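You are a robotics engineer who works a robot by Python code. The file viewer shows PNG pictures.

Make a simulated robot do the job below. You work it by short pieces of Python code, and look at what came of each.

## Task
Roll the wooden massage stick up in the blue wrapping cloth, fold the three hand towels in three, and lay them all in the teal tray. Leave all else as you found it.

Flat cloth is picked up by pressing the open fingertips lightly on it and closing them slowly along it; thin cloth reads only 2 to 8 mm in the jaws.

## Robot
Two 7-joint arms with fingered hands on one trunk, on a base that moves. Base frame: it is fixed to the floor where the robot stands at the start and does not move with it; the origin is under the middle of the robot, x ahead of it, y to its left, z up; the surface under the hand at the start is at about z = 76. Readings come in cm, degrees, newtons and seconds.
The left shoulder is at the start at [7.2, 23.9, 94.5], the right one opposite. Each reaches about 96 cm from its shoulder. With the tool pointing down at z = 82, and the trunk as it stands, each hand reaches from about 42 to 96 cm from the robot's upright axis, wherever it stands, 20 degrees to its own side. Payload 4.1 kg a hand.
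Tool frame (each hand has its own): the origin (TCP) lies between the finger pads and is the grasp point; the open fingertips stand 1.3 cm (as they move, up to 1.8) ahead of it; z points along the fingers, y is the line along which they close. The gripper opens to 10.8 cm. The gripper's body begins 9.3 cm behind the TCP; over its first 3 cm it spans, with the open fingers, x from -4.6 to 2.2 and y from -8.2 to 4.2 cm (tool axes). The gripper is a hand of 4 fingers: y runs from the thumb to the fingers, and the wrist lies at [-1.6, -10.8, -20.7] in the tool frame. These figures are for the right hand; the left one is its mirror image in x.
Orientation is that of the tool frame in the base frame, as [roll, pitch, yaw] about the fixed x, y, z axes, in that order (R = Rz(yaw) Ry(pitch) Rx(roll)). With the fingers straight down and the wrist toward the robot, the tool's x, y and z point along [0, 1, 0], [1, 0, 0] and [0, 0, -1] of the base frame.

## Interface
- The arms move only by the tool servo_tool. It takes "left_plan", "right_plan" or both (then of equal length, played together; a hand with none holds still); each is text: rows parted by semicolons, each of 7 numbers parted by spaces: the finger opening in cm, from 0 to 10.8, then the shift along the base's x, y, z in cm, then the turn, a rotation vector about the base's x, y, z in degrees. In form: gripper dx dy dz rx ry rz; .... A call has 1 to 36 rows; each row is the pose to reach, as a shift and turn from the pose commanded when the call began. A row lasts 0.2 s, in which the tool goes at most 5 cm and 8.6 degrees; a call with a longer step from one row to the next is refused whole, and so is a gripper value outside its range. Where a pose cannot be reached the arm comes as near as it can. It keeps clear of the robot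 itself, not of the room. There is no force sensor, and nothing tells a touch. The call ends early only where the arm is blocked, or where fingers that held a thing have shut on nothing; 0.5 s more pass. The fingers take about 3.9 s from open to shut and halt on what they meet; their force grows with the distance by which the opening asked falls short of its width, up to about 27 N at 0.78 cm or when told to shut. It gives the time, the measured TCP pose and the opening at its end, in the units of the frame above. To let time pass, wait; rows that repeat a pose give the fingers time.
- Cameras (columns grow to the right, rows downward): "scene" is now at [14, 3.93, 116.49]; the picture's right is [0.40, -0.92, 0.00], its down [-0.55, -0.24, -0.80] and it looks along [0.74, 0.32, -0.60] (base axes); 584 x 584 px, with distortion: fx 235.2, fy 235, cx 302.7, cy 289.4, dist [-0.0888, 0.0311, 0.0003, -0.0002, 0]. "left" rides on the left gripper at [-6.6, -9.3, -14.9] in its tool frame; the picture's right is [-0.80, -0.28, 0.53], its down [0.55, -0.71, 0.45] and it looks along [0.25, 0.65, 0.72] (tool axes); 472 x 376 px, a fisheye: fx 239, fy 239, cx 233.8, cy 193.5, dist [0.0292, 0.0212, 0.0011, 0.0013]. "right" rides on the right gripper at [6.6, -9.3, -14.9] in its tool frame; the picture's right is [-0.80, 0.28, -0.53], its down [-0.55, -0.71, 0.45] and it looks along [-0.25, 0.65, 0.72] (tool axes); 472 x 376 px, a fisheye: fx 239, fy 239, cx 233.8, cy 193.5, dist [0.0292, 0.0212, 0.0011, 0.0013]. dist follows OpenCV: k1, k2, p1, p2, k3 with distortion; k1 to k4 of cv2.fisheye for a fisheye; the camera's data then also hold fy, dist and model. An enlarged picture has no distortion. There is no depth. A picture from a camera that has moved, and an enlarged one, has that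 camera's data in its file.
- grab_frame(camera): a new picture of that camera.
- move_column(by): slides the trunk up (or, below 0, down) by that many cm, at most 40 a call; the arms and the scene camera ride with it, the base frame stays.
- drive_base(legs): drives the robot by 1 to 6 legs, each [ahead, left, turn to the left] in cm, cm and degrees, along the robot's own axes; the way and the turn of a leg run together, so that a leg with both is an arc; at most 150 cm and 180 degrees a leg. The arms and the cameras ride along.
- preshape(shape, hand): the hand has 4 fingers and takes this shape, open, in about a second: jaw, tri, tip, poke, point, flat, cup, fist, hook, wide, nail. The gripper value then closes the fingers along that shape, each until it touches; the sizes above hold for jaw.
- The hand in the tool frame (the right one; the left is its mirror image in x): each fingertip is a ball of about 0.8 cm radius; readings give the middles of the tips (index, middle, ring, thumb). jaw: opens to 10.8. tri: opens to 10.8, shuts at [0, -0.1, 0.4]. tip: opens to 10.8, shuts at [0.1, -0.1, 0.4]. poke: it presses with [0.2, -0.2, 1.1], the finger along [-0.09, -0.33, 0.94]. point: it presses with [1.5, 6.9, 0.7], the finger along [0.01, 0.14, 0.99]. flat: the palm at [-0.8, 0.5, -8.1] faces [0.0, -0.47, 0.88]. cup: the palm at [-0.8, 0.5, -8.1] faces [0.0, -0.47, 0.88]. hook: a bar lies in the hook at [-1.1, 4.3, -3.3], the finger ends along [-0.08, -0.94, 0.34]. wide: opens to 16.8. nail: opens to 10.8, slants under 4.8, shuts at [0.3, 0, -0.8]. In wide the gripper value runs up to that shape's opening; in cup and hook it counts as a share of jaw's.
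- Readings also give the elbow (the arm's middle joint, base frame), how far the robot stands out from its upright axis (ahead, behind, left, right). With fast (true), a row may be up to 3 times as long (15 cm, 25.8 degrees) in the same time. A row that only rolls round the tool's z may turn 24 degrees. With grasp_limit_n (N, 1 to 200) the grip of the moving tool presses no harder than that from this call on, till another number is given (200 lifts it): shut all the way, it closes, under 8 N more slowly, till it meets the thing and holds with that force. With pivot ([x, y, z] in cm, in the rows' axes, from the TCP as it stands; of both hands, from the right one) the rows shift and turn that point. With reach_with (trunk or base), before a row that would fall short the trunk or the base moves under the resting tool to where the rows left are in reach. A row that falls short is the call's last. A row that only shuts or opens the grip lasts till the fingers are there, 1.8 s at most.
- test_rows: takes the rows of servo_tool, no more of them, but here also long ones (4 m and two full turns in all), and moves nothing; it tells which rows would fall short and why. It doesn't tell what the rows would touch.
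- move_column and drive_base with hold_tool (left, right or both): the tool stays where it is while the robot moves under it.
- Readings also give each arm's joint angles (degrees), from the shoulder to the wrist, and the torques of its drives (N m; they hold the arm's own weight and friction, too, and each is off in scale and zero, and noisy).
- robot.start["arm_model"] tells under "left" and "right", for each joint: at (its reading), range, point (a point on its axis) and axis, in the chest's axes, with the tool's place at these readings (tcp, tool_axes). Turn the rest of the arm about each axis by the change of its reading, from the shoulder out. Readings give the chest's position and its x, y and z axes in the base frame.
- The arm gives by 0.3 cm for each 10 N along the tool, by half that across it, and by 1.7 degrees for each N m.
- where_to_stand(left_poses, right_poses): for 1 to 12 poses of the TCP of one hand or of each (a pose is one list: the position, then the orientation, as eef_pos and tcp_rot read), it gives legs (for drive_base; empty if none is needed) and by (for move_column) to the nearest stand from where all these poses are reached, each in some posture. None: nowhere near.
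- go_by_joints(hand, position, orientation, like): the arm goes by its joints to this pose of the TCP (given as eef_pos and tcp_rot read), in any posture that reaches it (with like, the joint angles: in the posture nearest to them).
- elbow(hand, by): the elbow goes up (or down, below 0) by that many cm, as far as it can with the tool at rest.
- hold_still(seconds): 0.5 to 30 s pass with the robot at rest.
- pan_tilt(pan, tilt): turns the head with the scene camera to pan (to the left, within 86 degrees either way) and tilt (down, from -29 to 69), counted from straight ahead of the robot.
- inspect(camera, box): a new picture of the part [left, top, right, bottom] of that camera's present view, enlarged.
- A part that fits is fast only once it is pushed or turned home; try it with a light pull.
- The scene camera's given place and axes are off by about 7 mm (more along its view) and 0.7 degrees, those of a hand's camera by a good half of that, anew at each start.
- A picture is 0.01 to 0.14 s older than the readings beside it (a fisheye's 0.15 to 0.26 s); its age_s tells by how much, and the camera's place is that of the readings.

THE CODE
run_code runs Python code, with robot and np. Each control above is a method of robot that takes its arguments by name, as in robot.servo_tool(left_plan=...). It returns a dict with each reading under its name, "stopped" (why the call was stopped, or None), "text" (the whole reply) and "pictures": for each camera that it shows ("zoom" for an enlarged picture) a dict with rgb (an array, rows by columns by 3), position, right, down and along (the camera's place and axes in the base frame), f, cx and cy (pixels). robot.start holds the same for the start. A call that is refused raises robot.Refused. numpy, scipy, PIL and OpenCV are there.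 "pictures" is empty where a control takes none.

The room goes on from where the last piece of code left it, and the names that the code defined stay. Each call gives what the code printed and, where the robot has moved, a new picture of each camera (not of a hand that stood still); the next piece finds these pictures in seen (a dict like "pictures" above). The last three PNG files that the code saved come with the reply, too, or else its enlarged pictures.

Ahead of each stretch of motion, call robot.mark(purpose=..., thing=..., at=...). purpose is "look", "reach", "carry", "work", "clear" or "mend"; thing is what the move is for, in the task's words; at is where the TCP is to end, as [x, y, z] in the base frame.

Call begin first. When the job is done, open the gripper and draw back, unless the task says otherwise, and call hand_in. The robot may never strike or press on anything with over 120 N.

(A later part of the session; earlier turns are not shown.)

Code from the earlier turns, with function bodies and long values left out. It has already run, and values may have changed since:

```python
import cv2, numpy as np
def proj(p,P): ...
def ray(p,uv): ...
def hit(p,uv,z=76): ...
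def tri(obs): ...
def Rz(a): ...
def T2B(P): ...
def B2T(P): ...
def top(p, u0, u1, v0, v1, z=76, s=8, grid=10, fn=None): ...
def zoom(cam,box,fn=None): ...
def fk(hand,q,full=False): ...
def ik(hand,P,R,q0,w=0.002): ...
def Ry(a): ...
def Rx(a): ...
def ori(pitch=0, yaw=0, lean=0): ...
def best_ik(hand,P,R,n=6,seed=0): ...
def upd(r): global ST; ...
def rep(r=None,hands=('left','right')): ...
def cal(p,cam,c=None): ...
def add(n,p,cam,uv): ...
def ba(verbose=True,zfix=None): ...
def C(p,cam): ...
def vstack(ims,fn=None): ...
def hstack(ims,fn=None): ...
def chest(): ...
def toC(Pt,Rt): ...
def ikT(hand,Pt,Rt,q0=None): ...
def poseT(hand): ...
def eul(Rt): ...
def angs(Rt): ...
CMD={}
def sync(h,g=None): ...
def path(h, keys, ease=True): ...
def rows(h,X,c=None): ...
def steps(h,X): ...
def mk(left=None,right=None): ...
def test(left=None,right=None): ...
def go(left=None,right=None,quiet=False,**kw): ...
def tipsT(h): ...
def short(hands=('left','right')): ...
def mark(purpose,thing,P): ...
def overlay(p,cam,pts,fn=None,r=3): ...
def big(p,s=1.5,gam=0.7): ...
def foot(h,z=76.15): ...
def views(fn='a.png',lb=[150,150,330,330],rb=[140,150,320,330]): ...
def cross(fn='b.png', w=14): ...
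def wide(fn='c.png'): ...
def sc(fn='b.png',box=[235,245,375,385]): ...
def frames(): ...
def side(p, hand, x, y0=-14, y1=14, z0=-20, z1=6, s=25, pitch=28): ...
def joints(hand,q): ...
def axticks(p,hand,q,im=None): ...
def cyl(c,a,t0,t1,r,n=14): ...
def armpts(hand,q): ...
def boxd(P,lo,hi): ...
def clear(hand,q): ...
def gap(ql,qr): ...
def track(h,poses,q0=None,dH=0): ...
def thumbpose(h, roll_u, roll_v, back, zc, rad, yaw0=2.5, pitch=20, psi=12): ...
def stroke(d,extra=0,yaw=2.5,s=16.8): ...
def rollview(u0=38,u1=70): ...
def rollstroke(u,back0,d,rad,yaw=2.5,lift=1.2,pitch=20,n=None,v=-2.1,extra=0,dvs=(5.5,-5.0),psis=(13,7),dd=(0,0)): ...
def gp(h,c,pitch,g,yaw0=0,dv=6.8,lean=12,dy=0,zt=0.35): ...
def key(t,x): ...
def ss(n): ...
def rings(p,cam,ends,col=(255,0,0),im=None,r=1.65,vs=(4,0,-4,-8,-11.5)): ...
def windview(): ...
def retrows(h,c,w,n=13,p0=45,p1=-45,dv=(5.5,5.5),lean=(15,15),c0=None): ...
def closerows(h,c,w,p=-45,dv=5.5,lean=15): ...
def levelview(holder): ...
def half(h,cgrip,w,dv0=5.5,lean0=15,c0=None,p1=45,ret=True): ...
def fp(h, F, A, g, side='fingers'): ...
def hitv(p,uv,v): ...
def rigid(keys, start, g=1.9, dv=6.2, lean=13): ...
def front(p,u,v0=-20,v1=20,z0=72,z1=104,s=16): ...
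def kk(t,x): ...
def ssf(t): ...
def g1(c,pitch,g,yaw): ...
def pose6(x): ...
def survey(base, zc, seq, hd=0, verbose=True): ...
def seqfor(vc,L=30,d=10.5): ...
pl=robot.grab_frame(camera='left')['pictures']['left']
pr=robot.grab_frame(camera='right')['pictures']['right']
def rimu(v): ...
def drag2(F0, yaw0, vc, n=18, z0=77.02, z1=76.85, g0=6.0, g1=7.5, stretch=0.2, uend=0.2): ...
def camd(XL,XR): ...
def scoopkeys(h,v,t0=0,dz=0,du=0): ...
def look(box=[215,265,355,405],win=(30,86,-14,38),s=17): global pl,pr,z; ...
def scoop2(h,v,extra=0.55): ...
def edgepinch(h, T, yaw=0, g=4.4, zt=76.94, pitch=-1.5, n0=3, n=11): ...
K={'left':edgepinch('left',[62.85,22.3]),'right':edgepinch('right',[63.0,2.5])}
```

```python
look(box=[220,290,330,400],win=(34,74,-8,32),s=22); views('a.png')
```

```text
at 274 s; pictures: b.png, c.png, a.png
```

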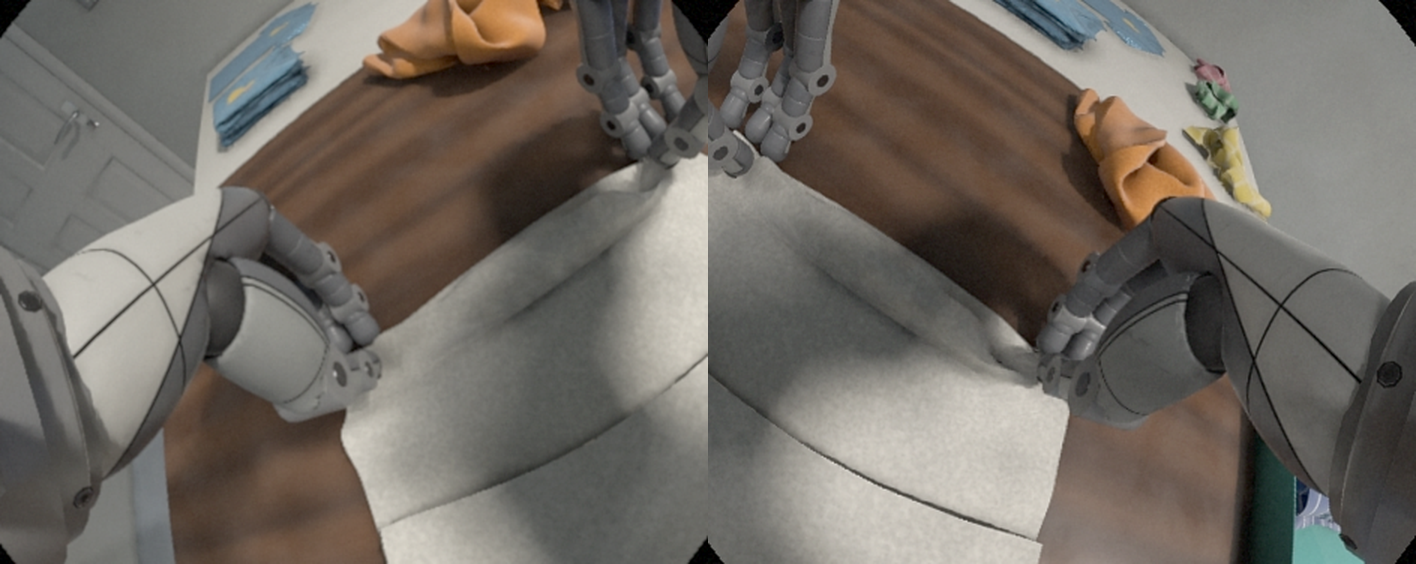

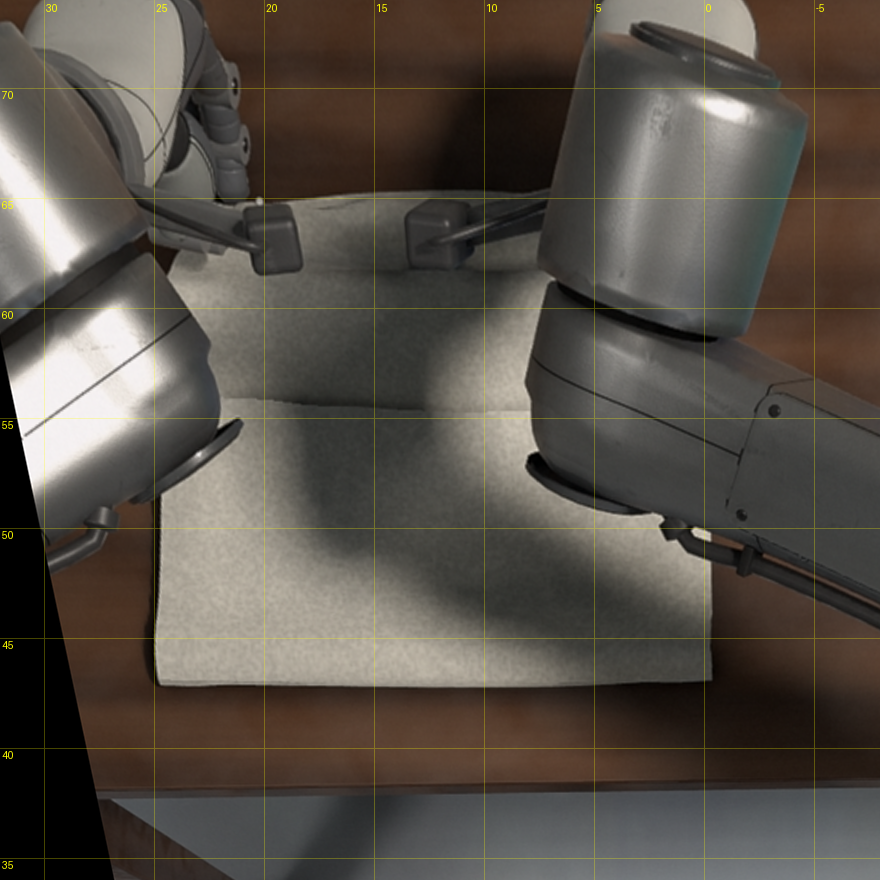

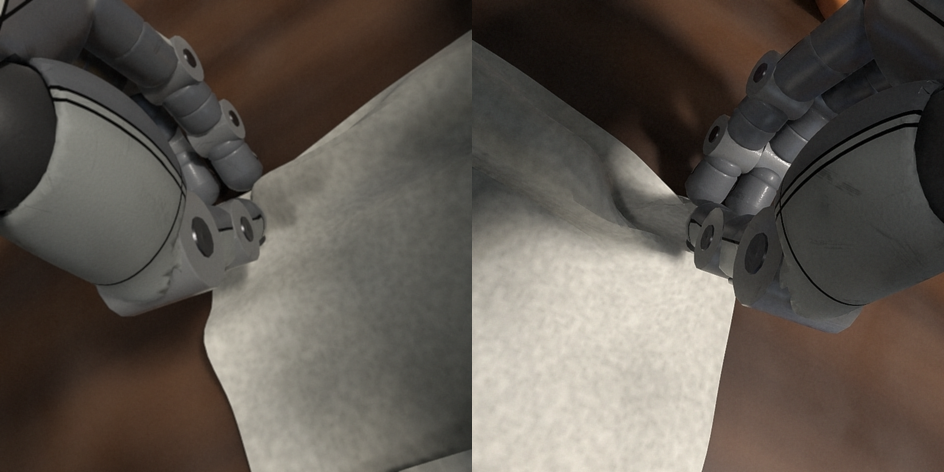

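```python
a=zoom('right',[0,55,90,145]); b=zoom('left',[382,55,472,145])
c=zoom('left',[205,195,295,285]); d=zoom('right',[180,195,270,285])
vstack([hstack([big(a,1.3,1),big(b,1.3,1)]),hstack([big(c,1.3,1),big(d,1.3,1)])],'a.png')
```

```text
at 274 s; pictures: a.png
```

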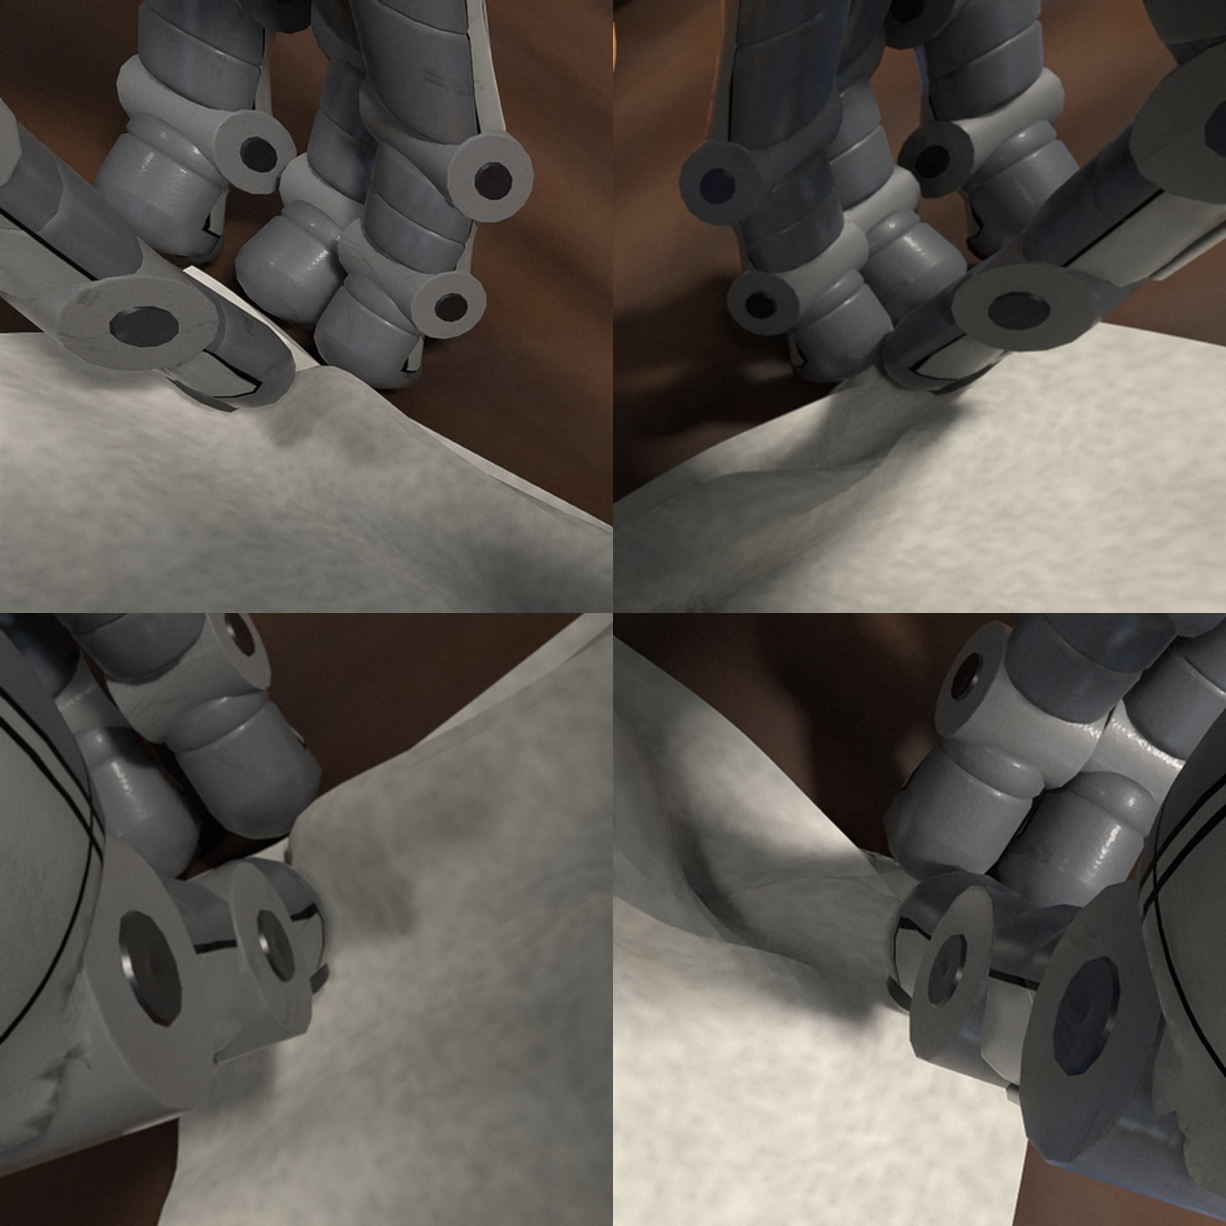

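```python
for h in ('left','right'):
    c=CMD[h].copy()
    K[h]=[(1,c[:3]+[0,0,0.1],None,2.0),(4,c[:3]+[0,0,2.2],[0,0,0],3.6),(9,c[:3]+[-0.3,0,3.2],[1,0,0],6.6)]
mark('mend','cream hand towel',[63.4,12.3,80.4])
r=go(K['left'],K['right'])
```

```text
t 276.3 left P [63.33 22.33 80.3 ] A [ 0.7 -0.2 -0.1] err [-0.02  0.03 -0.08] w 6.01 cmd 6.6 q [ 12  34 -48  96  -1 -56  60] tq [12.01  5.33  5.2   7.92 -1.57  0.52  0.04]
     tool tips [[-0.97, 3.92, 0.42], [0.9, 3.93, 0.37], [2.79, 3.91, -0.03], [0.41, -3.91, 0.31]] tip z [79.13 79.18 79.57 79.14]
t 276.3 right P [63.58  2.51 80.32] A [ 0.9 -0.2 -0.3] err [ 0.07  0.01 -0.06] w 5.58 cmd 6.6 q [ 23   7 -60  79 -13 -68  71] tq [14.   -3.22  3.87  8.76 -1.44  0.25  0.07]
     tool tips [[0.81, 3.66, 0.47], [-0.99, 3.74, 0.39], [-2.81, 3.86, 0.01], [-0.35, -3.72, 0.34]] tip z [79.1  79.19 79.59 79.12]
at 276 s; pictures: scene, right, left
```

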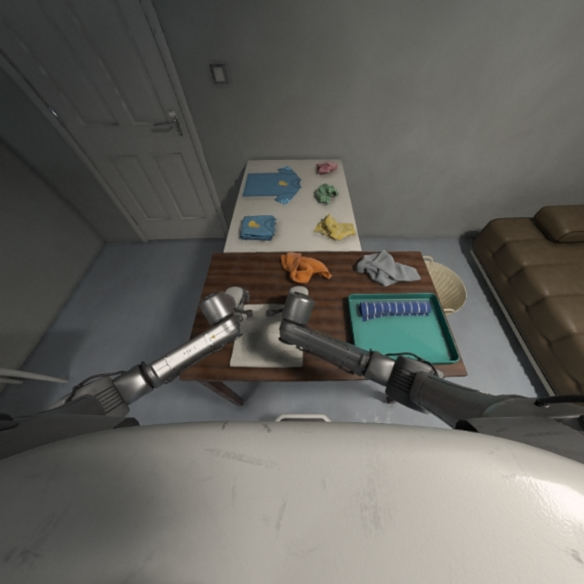

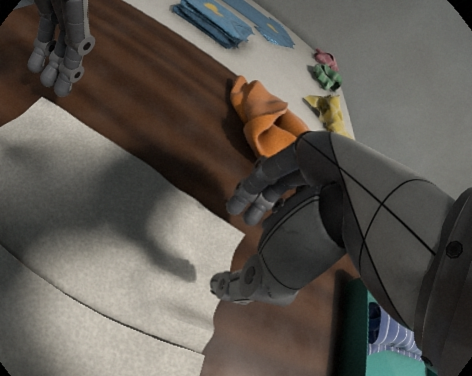

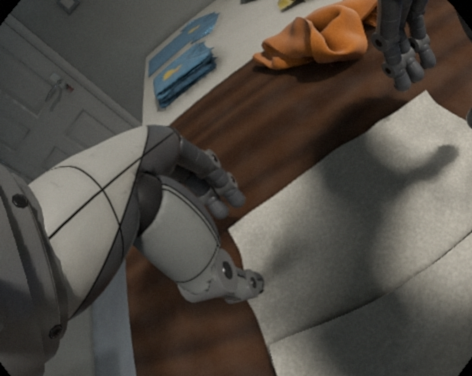

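```python
look(box=[220,290,330,400],win=(34,74,-8,32),s=22)
hstack([top(C(pl,'left'),48,74,6,28,z=76.4,s=26,grid=2),top(C(pr,'right'),48,74,-4,18,z=76.4,s=26,grid=2)],'a.png')
```

```text
at 276 s; pictures: b.png, c.png, a.png
```

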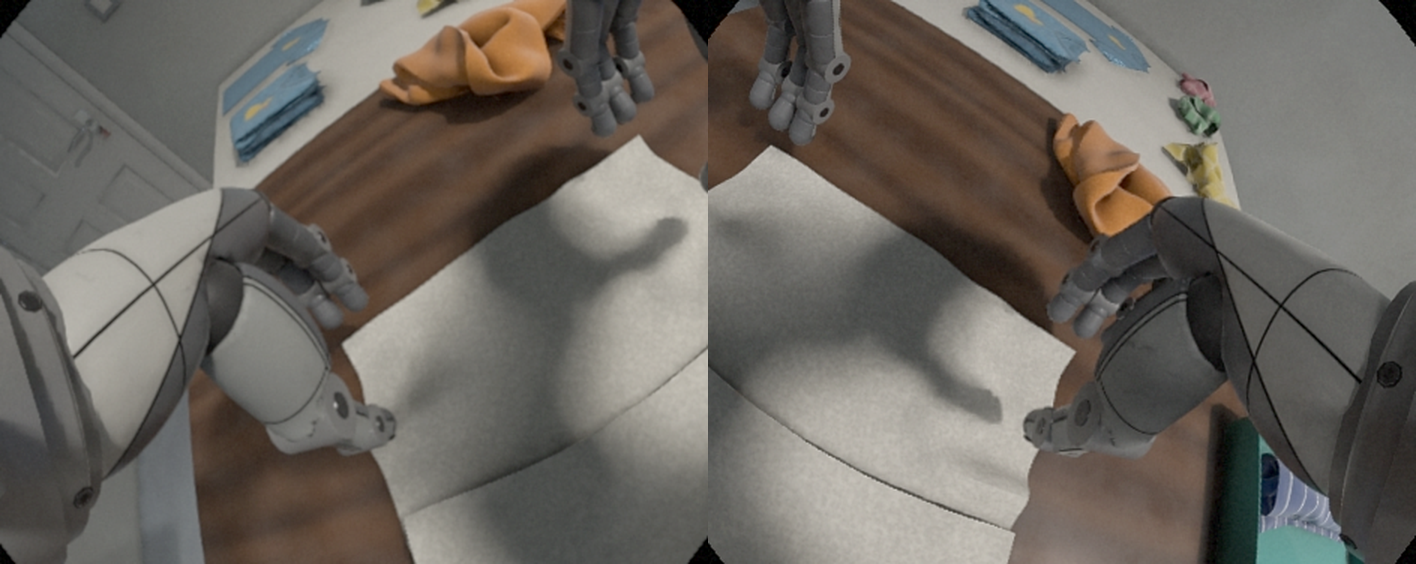

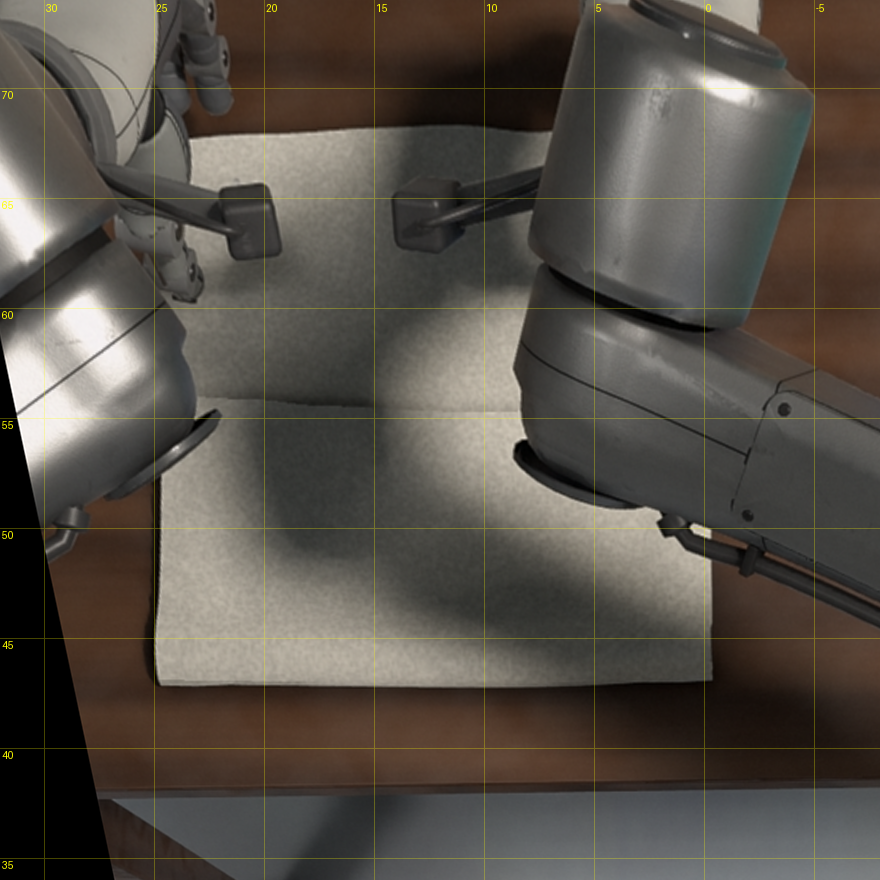

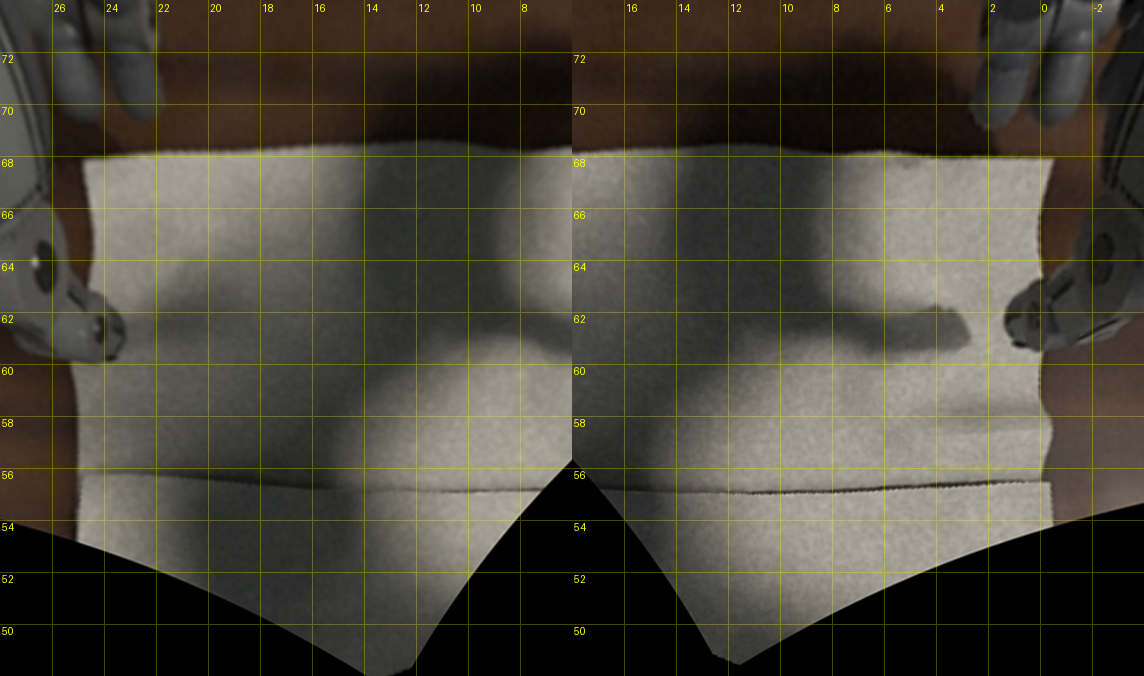

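```python
def flatpinch(h,F,yaw=0,g=6.2,z=77.3,pitch=1.6,n0=3,n=15,share=0.75):
    # F: where the fingertips press; share: the part of the closing that the fingers travel
    A=[pitch,yaw,0]; d=np.array([np.cos(np.radians(yaw)),np.sin(np.radians(yaw))])
    P0=np.array(F,float)-d*(g/2+0.8); c=CMD[h]
    X=path(h,[(n0,[*P0,z+0.4],A,g),(n0+2,[*P0,z],A,g)])
    Y=[]
    for i in range(1,n+1):
        gi=g*(1-i/n); P=P0-d*(g-max(gi,0.9))*(share-0.5)
        Y.append(np.r_[P,z,A,gi])
    return np.vstack([X,Y])
XL=flatpinch('left',[67.2,22.1]); XR=flatpinch('right',[67.1,2.5])
mark('reach','cream hand towel',[62,12.3,77.3])
r=go(XL,XR,grasp_limit_n=12)
```

```text
t 281.3 left P [62.07 22.07 77.47] A [ 1.5 -0.3 -0.2] err [ 0.1  -0.03  0.17] w 1.33 cmd 0.0 q [ 10  32 -48  92  -5 -51  61] tq [ 8.31  5.68  3.22  5.15 -0.62  0.02 -0.07]
     tool tips [[-0.77, 1.16, 0.42], [0.87, 1.52, 0.4], [2.82, 1.0, -0.05], [-0.02, -0.6, 0.07]] tip z [76.28 76.31 76.74 76.58]
t 281.3 right P [61.88  2.51 77.42] A [ 1.7 -0.2 -0.1] err [0.01 0.01 0.12] w 1.66 cmd 0.0 q [ 21   7 -62  76 -16 -65  75] tq [11.38 -2.91  3.86  6.86 -0.77  0.08  0.02]
     tool tips [[0.78, 1.46, 0.28], [-0.85, 1.58, 0.32], [-2.77, 1.34, 0.0], [0.27, -0.62, 0.0]] tip z [76.38 76.35 76.66 76.6 ]
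at 281 s; pictures: scene, right, left
```

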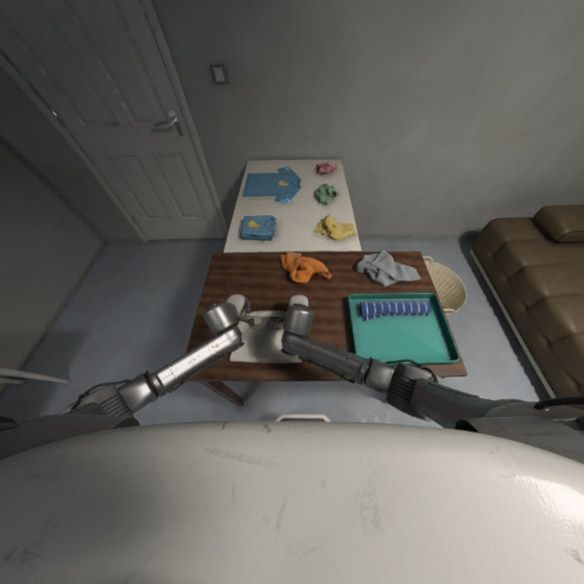

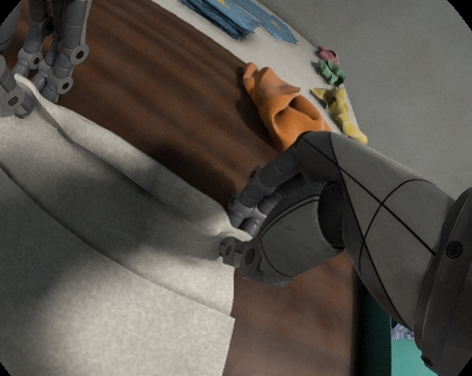

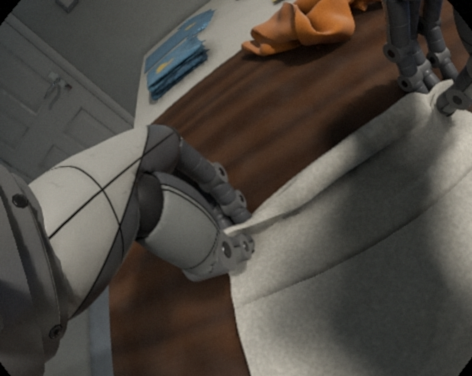

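```python
look(box=[220,290,330,400],win=(34,74,-8,32),s=22)
def pinchviews():
    a=zoom('right',[0,55,100,155]); b=zoom('left',[372,55,472,155])
    c=zoom('left',[195,185,305,295]); d=zoom('right',[170,185,280,295])
    vstack([hstack([big(a,1.1,1),big(b,1.1,1)]),hstack([big(c,1.1,1),big(d,1.1,1)])],'a.png')
pinchviews()
```

```text
at 281 s; pictures: b.png, c.png, a.png
```

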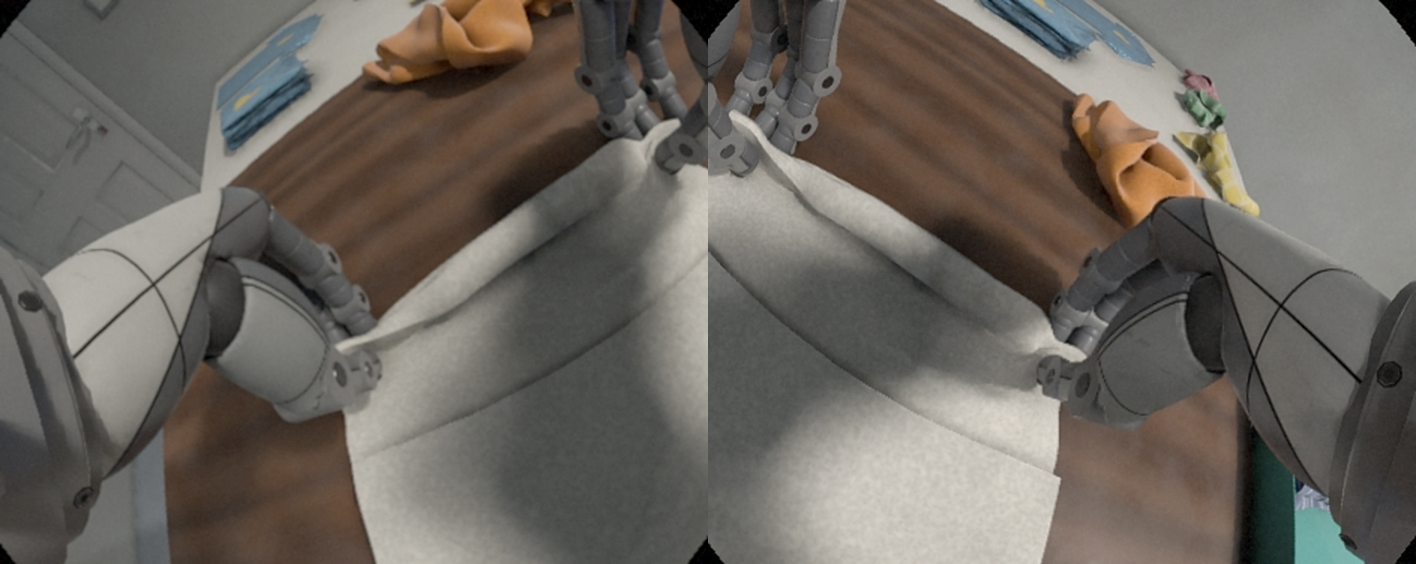

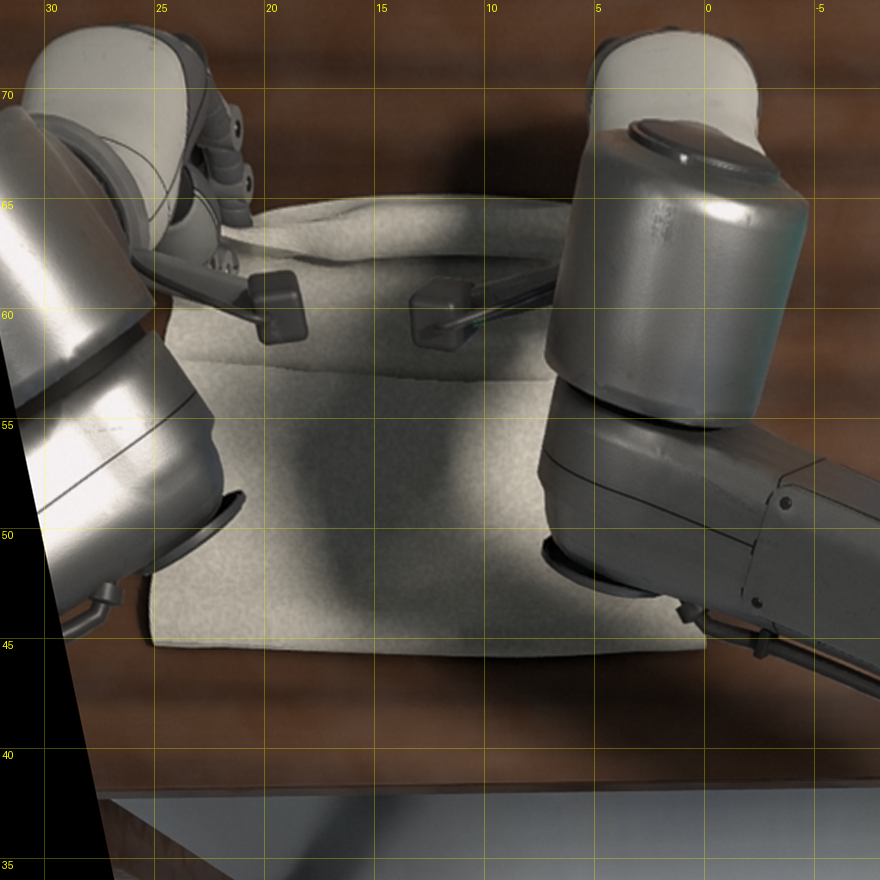

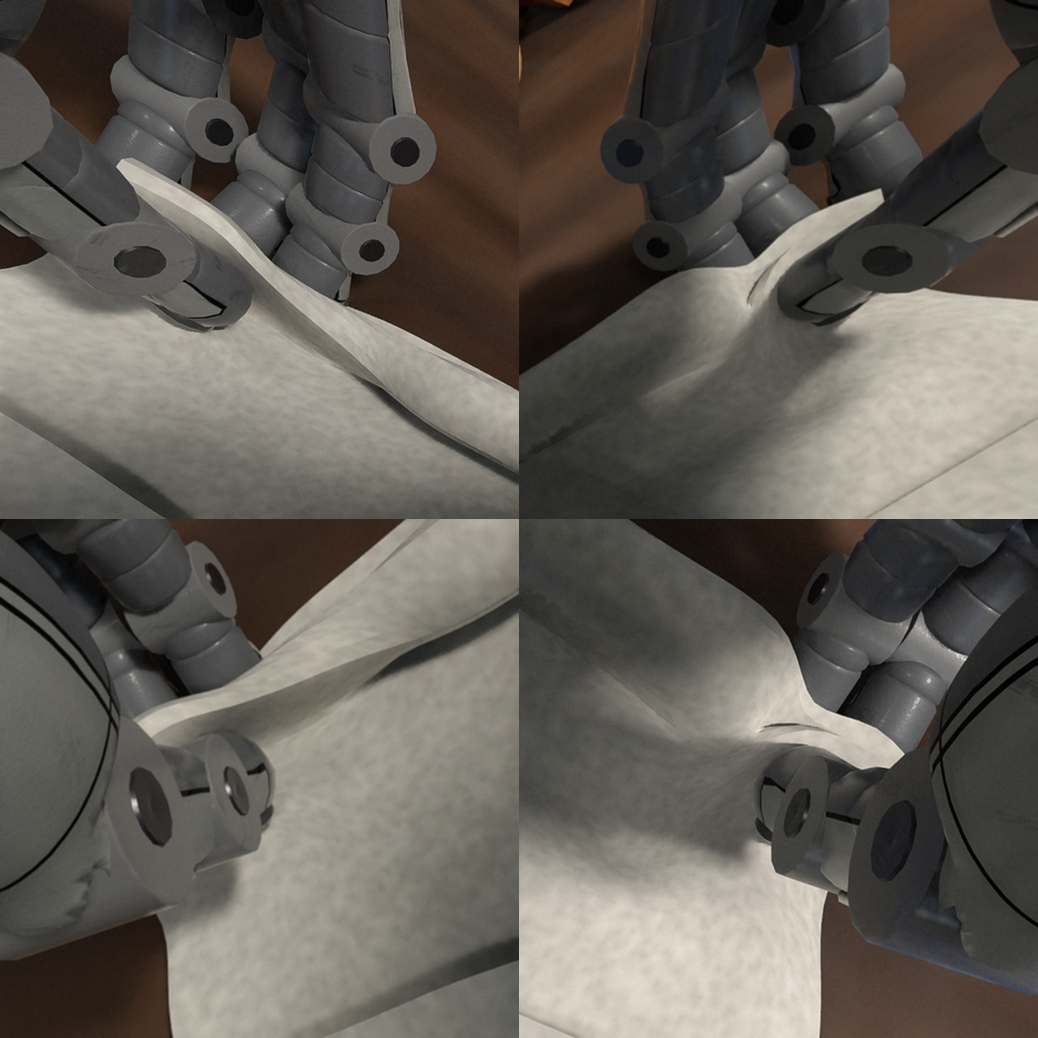

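```python
for h,v,du in (('left',22.2,0.2),('right',2.35,0)):
    K[h]=[(3,[61.2+du,v,80.2],[7,0,0],0),(6,[58.3+du,v,82.2],[16,0,0],0),(9,[55.2+du,v,81.2],[24,0,0],0),(12,[53.4+du,v,79.2],[30,0,0],0)]
    X=path(h,K[h]); print([(q[2]['table'],q[2]['tray']) for q in track(h,[(x[:3],x[3:6]) for x in X])][-1])
test(K['left'],K['right'])
mark('work','cream hand towel',[53.5,12.3,79.2])
r=go(K['left'],K['right'])
```

```text
(np.float64(6.5), np.float64(39.7))
(np.float64(6.6), np.float64(14.4))
rows 12 {'left': (np.float64(1.36), np.float64(3.21)), 'right': (np.float64(1.35), np.float64(3.21))}
every row is in reach
left fingertips at the last pose, as now bent (base frame): [[44.0, 39.1, 79.4], [43.6, 40.8, 79.6], [42.4, 42.3, 79.7], [42.0, 39.1, 78.8]]
right fingertips at the last pose, as now bent (base frame): [[50.3, 22.0, 79.7], [51.0, 20.5, 79.8], [51.3, 18.6, 79.9], [48.7, 20.8, 78.9]]
t 284.2 left P [53.59 22.2  79.17] A [29.6  0.2  0. ] err [-0.01 -0.   -0.03] w 0.93 cmd 0.0 q [-16  22 -30  89 -78 -24 101] tq [ 2.72  3.74  2.    8.97 -0.4   0.07  0.04]
     tool tips [[-0.76, 1.29, 0.41], [0.96, 1.39, 0.6], [2.69, 0.64, 0.02], [-0.21, -0.47, 0.09]] tip z [78.65 78.53 78.67 78.06]
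t 284.2 right P [53.44  2.41 79.16] A [30.1 -0.  -0.2] err [ 0.04  0.06 -0.04] w 1.21 cmd 0.0 q [  9  12 -73  77 -62 -65 104] tq [ 7.77 -4.45  2.31  8.06 -1.18 -0.3   0.18]
     tool tips [[0.85, 1.52, 0.36], [-1.0, 1.54, 0.51], [-2.83, 1.1, 0.06], [0.19, -0.42, 0.01]] tip z [78.81 78.69 78.87 78.14]
at 284 s; pictures: scene, right, left
```

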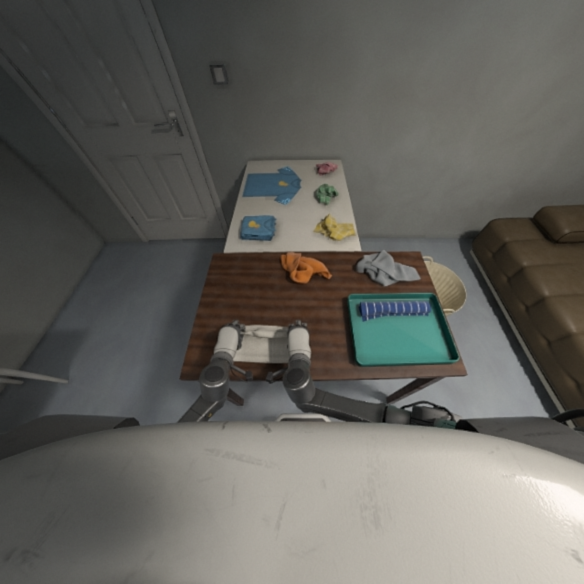

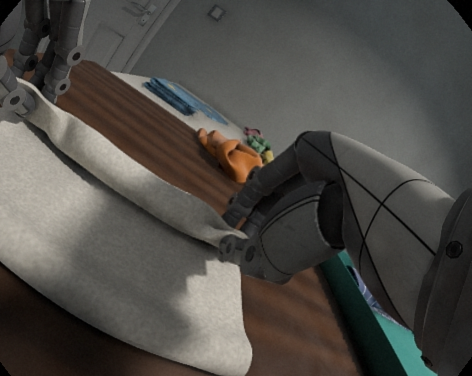

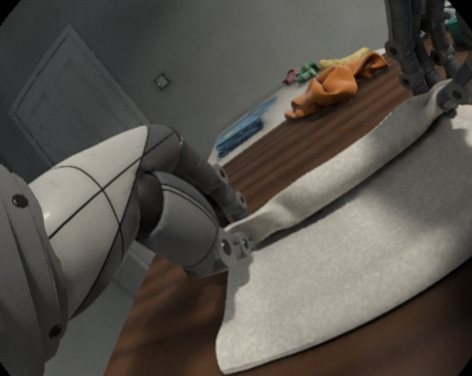

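```python
look(box=[220,290,330,400],win=(34,74,-8,32),s=22); pinchviews()
```

```text
at 284 s; pictures: b.png, c.png, a.png
```

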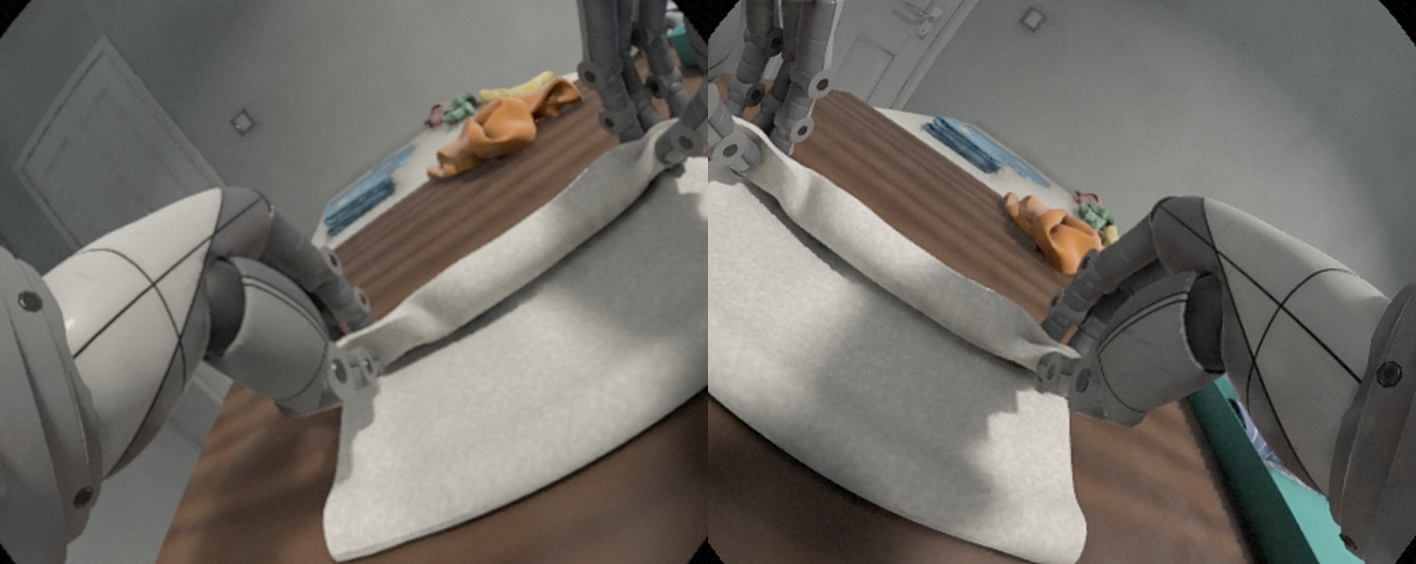

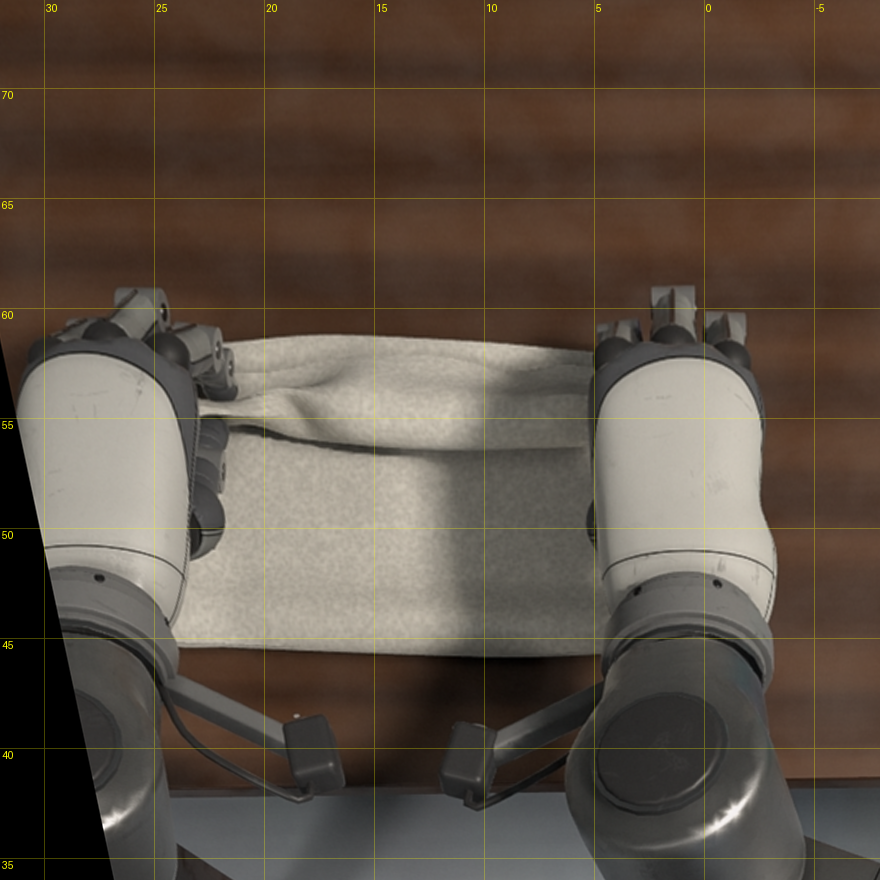

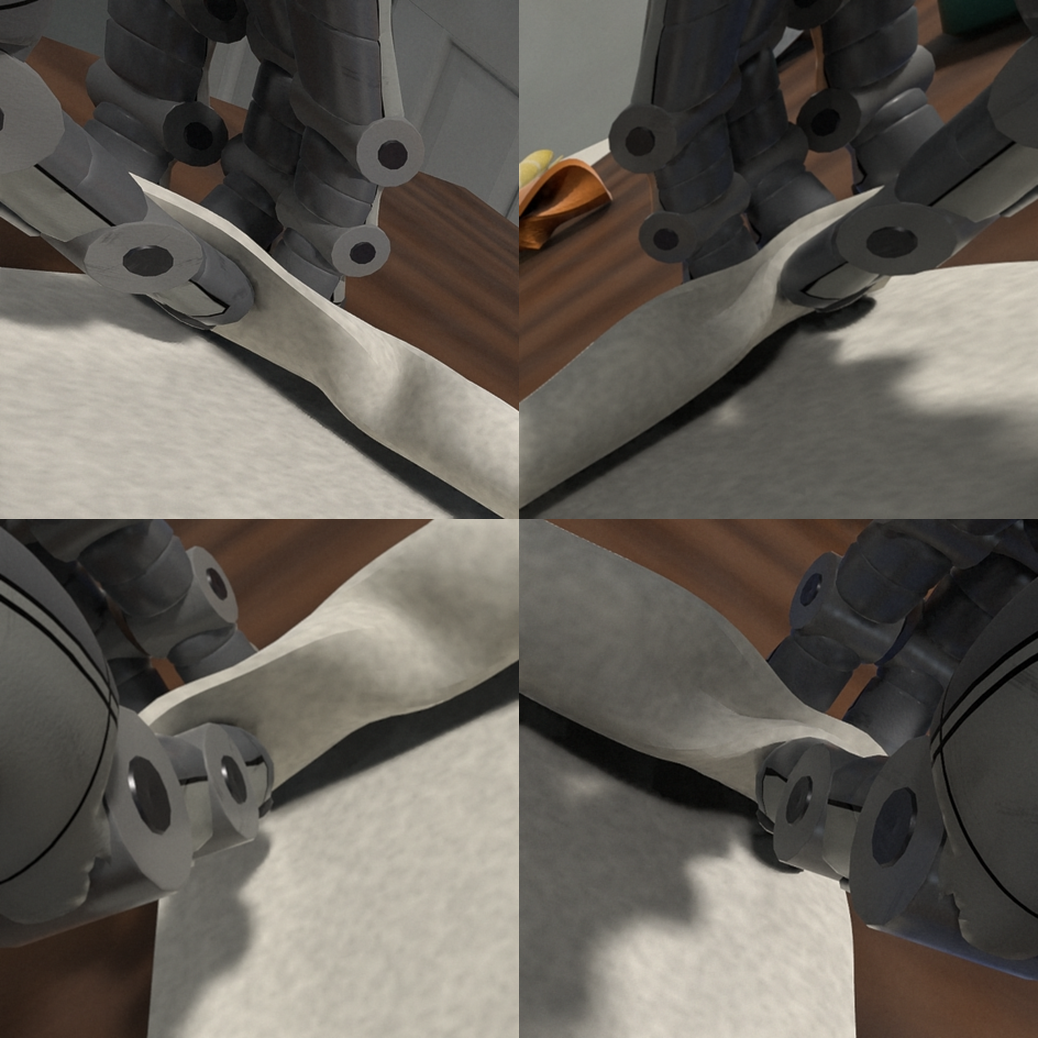

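```python
for h,v,du in (('left',22.2,0.1),('right',2.35,0)):
    K[h]=[kk(2,fp(h,[55.1+du,v,79.5],[24,0,0],2.2)),kk(5,fp(h,[54.8+du,v,78.7],[6,0,0],3.6)),kk(9,fp(h,[52+du,v,78.4],[-4,0,0],5.8)),kk(12,fp(h,[49.3+du,v,78.4],[-5,0,0],7.2)),kk(16,fp(h,[47.8+du,v,82.5],[-1,0,0],7.5))]
X=path('left',K['left'])
for x in X: R=ori(*x[3:6]); print((x[:3]+R@[0,x[6]/2+.8,.39]).round(1),(x[:3]+R@[0,-x[6]/2-.8,.28]).round(1))
r=go(K['left'],K['right'])
```

```text
[54.9 22.2 79.4] [52.4 22.2 78.3]
[55.2 22.2 79.5] [51.7 22.2 78.1]
[55.2 22.2 79.3] [51.1 22.2 78. ]
[55.1 22.2 79. ] [50.5 22.2 78.1]
[54.9 22.2 78.7] [49.7 22.2 78.3]
[54.5 22.2 78.6] [48.7 22.2 78.4]
[53.8 22.2 78.5] [47.5 22.2 78.7]
[52.9 22.2 78.4] [46.1 22.2 78.9]
[52.1 22.2 78.4] [44.7 22.2 79. ]
[51.1 22.2 78.4] [43.3 22.2 79.1]
[50.1 22.2 78.4] [41.8 22.2 79.2]
[49.4 22.2 78.4] [40.6 22.2 79.3]
[48.8 22.2 79. ] [40.  22.2 79.8]
[48.3 22.2 80.2] [39.4 22.2 80.9]
[48.  22.2 81.6] [39.  22.2 82. ]
[47.9 22.2 82.5] [38.8 22.2 82.8]
t 287.9 left P [43.31 22.29 82.91] A [-1.2  0.1 -0.1] err [-0.04  0.09 -0.06] w 7.27 cmd 7.5 q [-13  38 -47 121 -16 -63  60] tq [ 2.74  5.28  2.91  8.72 -1.47  0.55  0.  ]
     tool tips [[-0.88, 4.43, 0.4], [1.07, 4.37, 0.39], [2.78, 4.5, 0.03], [0.47, -4.48, 0.34]] tip z [81.62 81.63 81.98 81.86]
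t 287.9 right P [43.26  2.39 82.94] A [-0.9 -0.   0. ] err [-0.    0.04 -0.03] w 7.63 cmd 7.5 q [  2  11 -70 105 -28 -83  72] tq [ 6.32 -4.61  1.58  9.44 -1.37  0.36  0.11]
     tool tips [[0.85, 4.44, 0.39], [-1.04, 4.49, 0.46], [-2.79, 4.64, 0.02], [-0.5, -4.49, 0.36]] tip z [81.68 81.61 82.05 81.85]
at 288 s; pictures: scene, right, left
```

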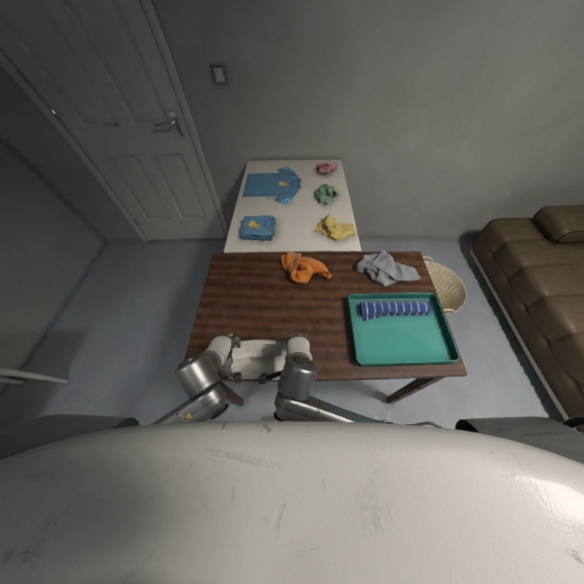

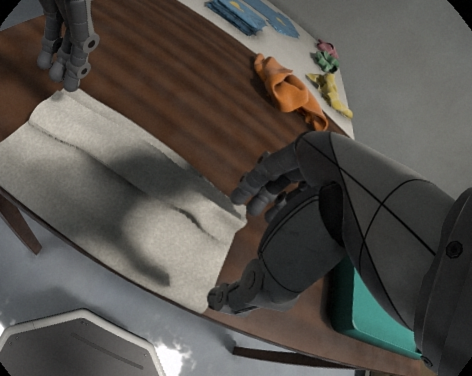

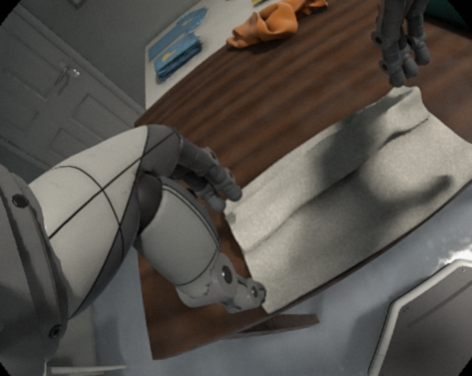

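```python
look(box=[220,290,330,400],win=(34,74,-8,32),s=22)
hstack([top(C(pl,'left'),38,62,6,28,z=77.2,s=26,grid=2),top(C(pr,'right'),38,62,-4,18,z=77.2,s=26,grid=2)],'a.png')
```

```text
at 288 s; pictures: b.png, c.png, a.png
```

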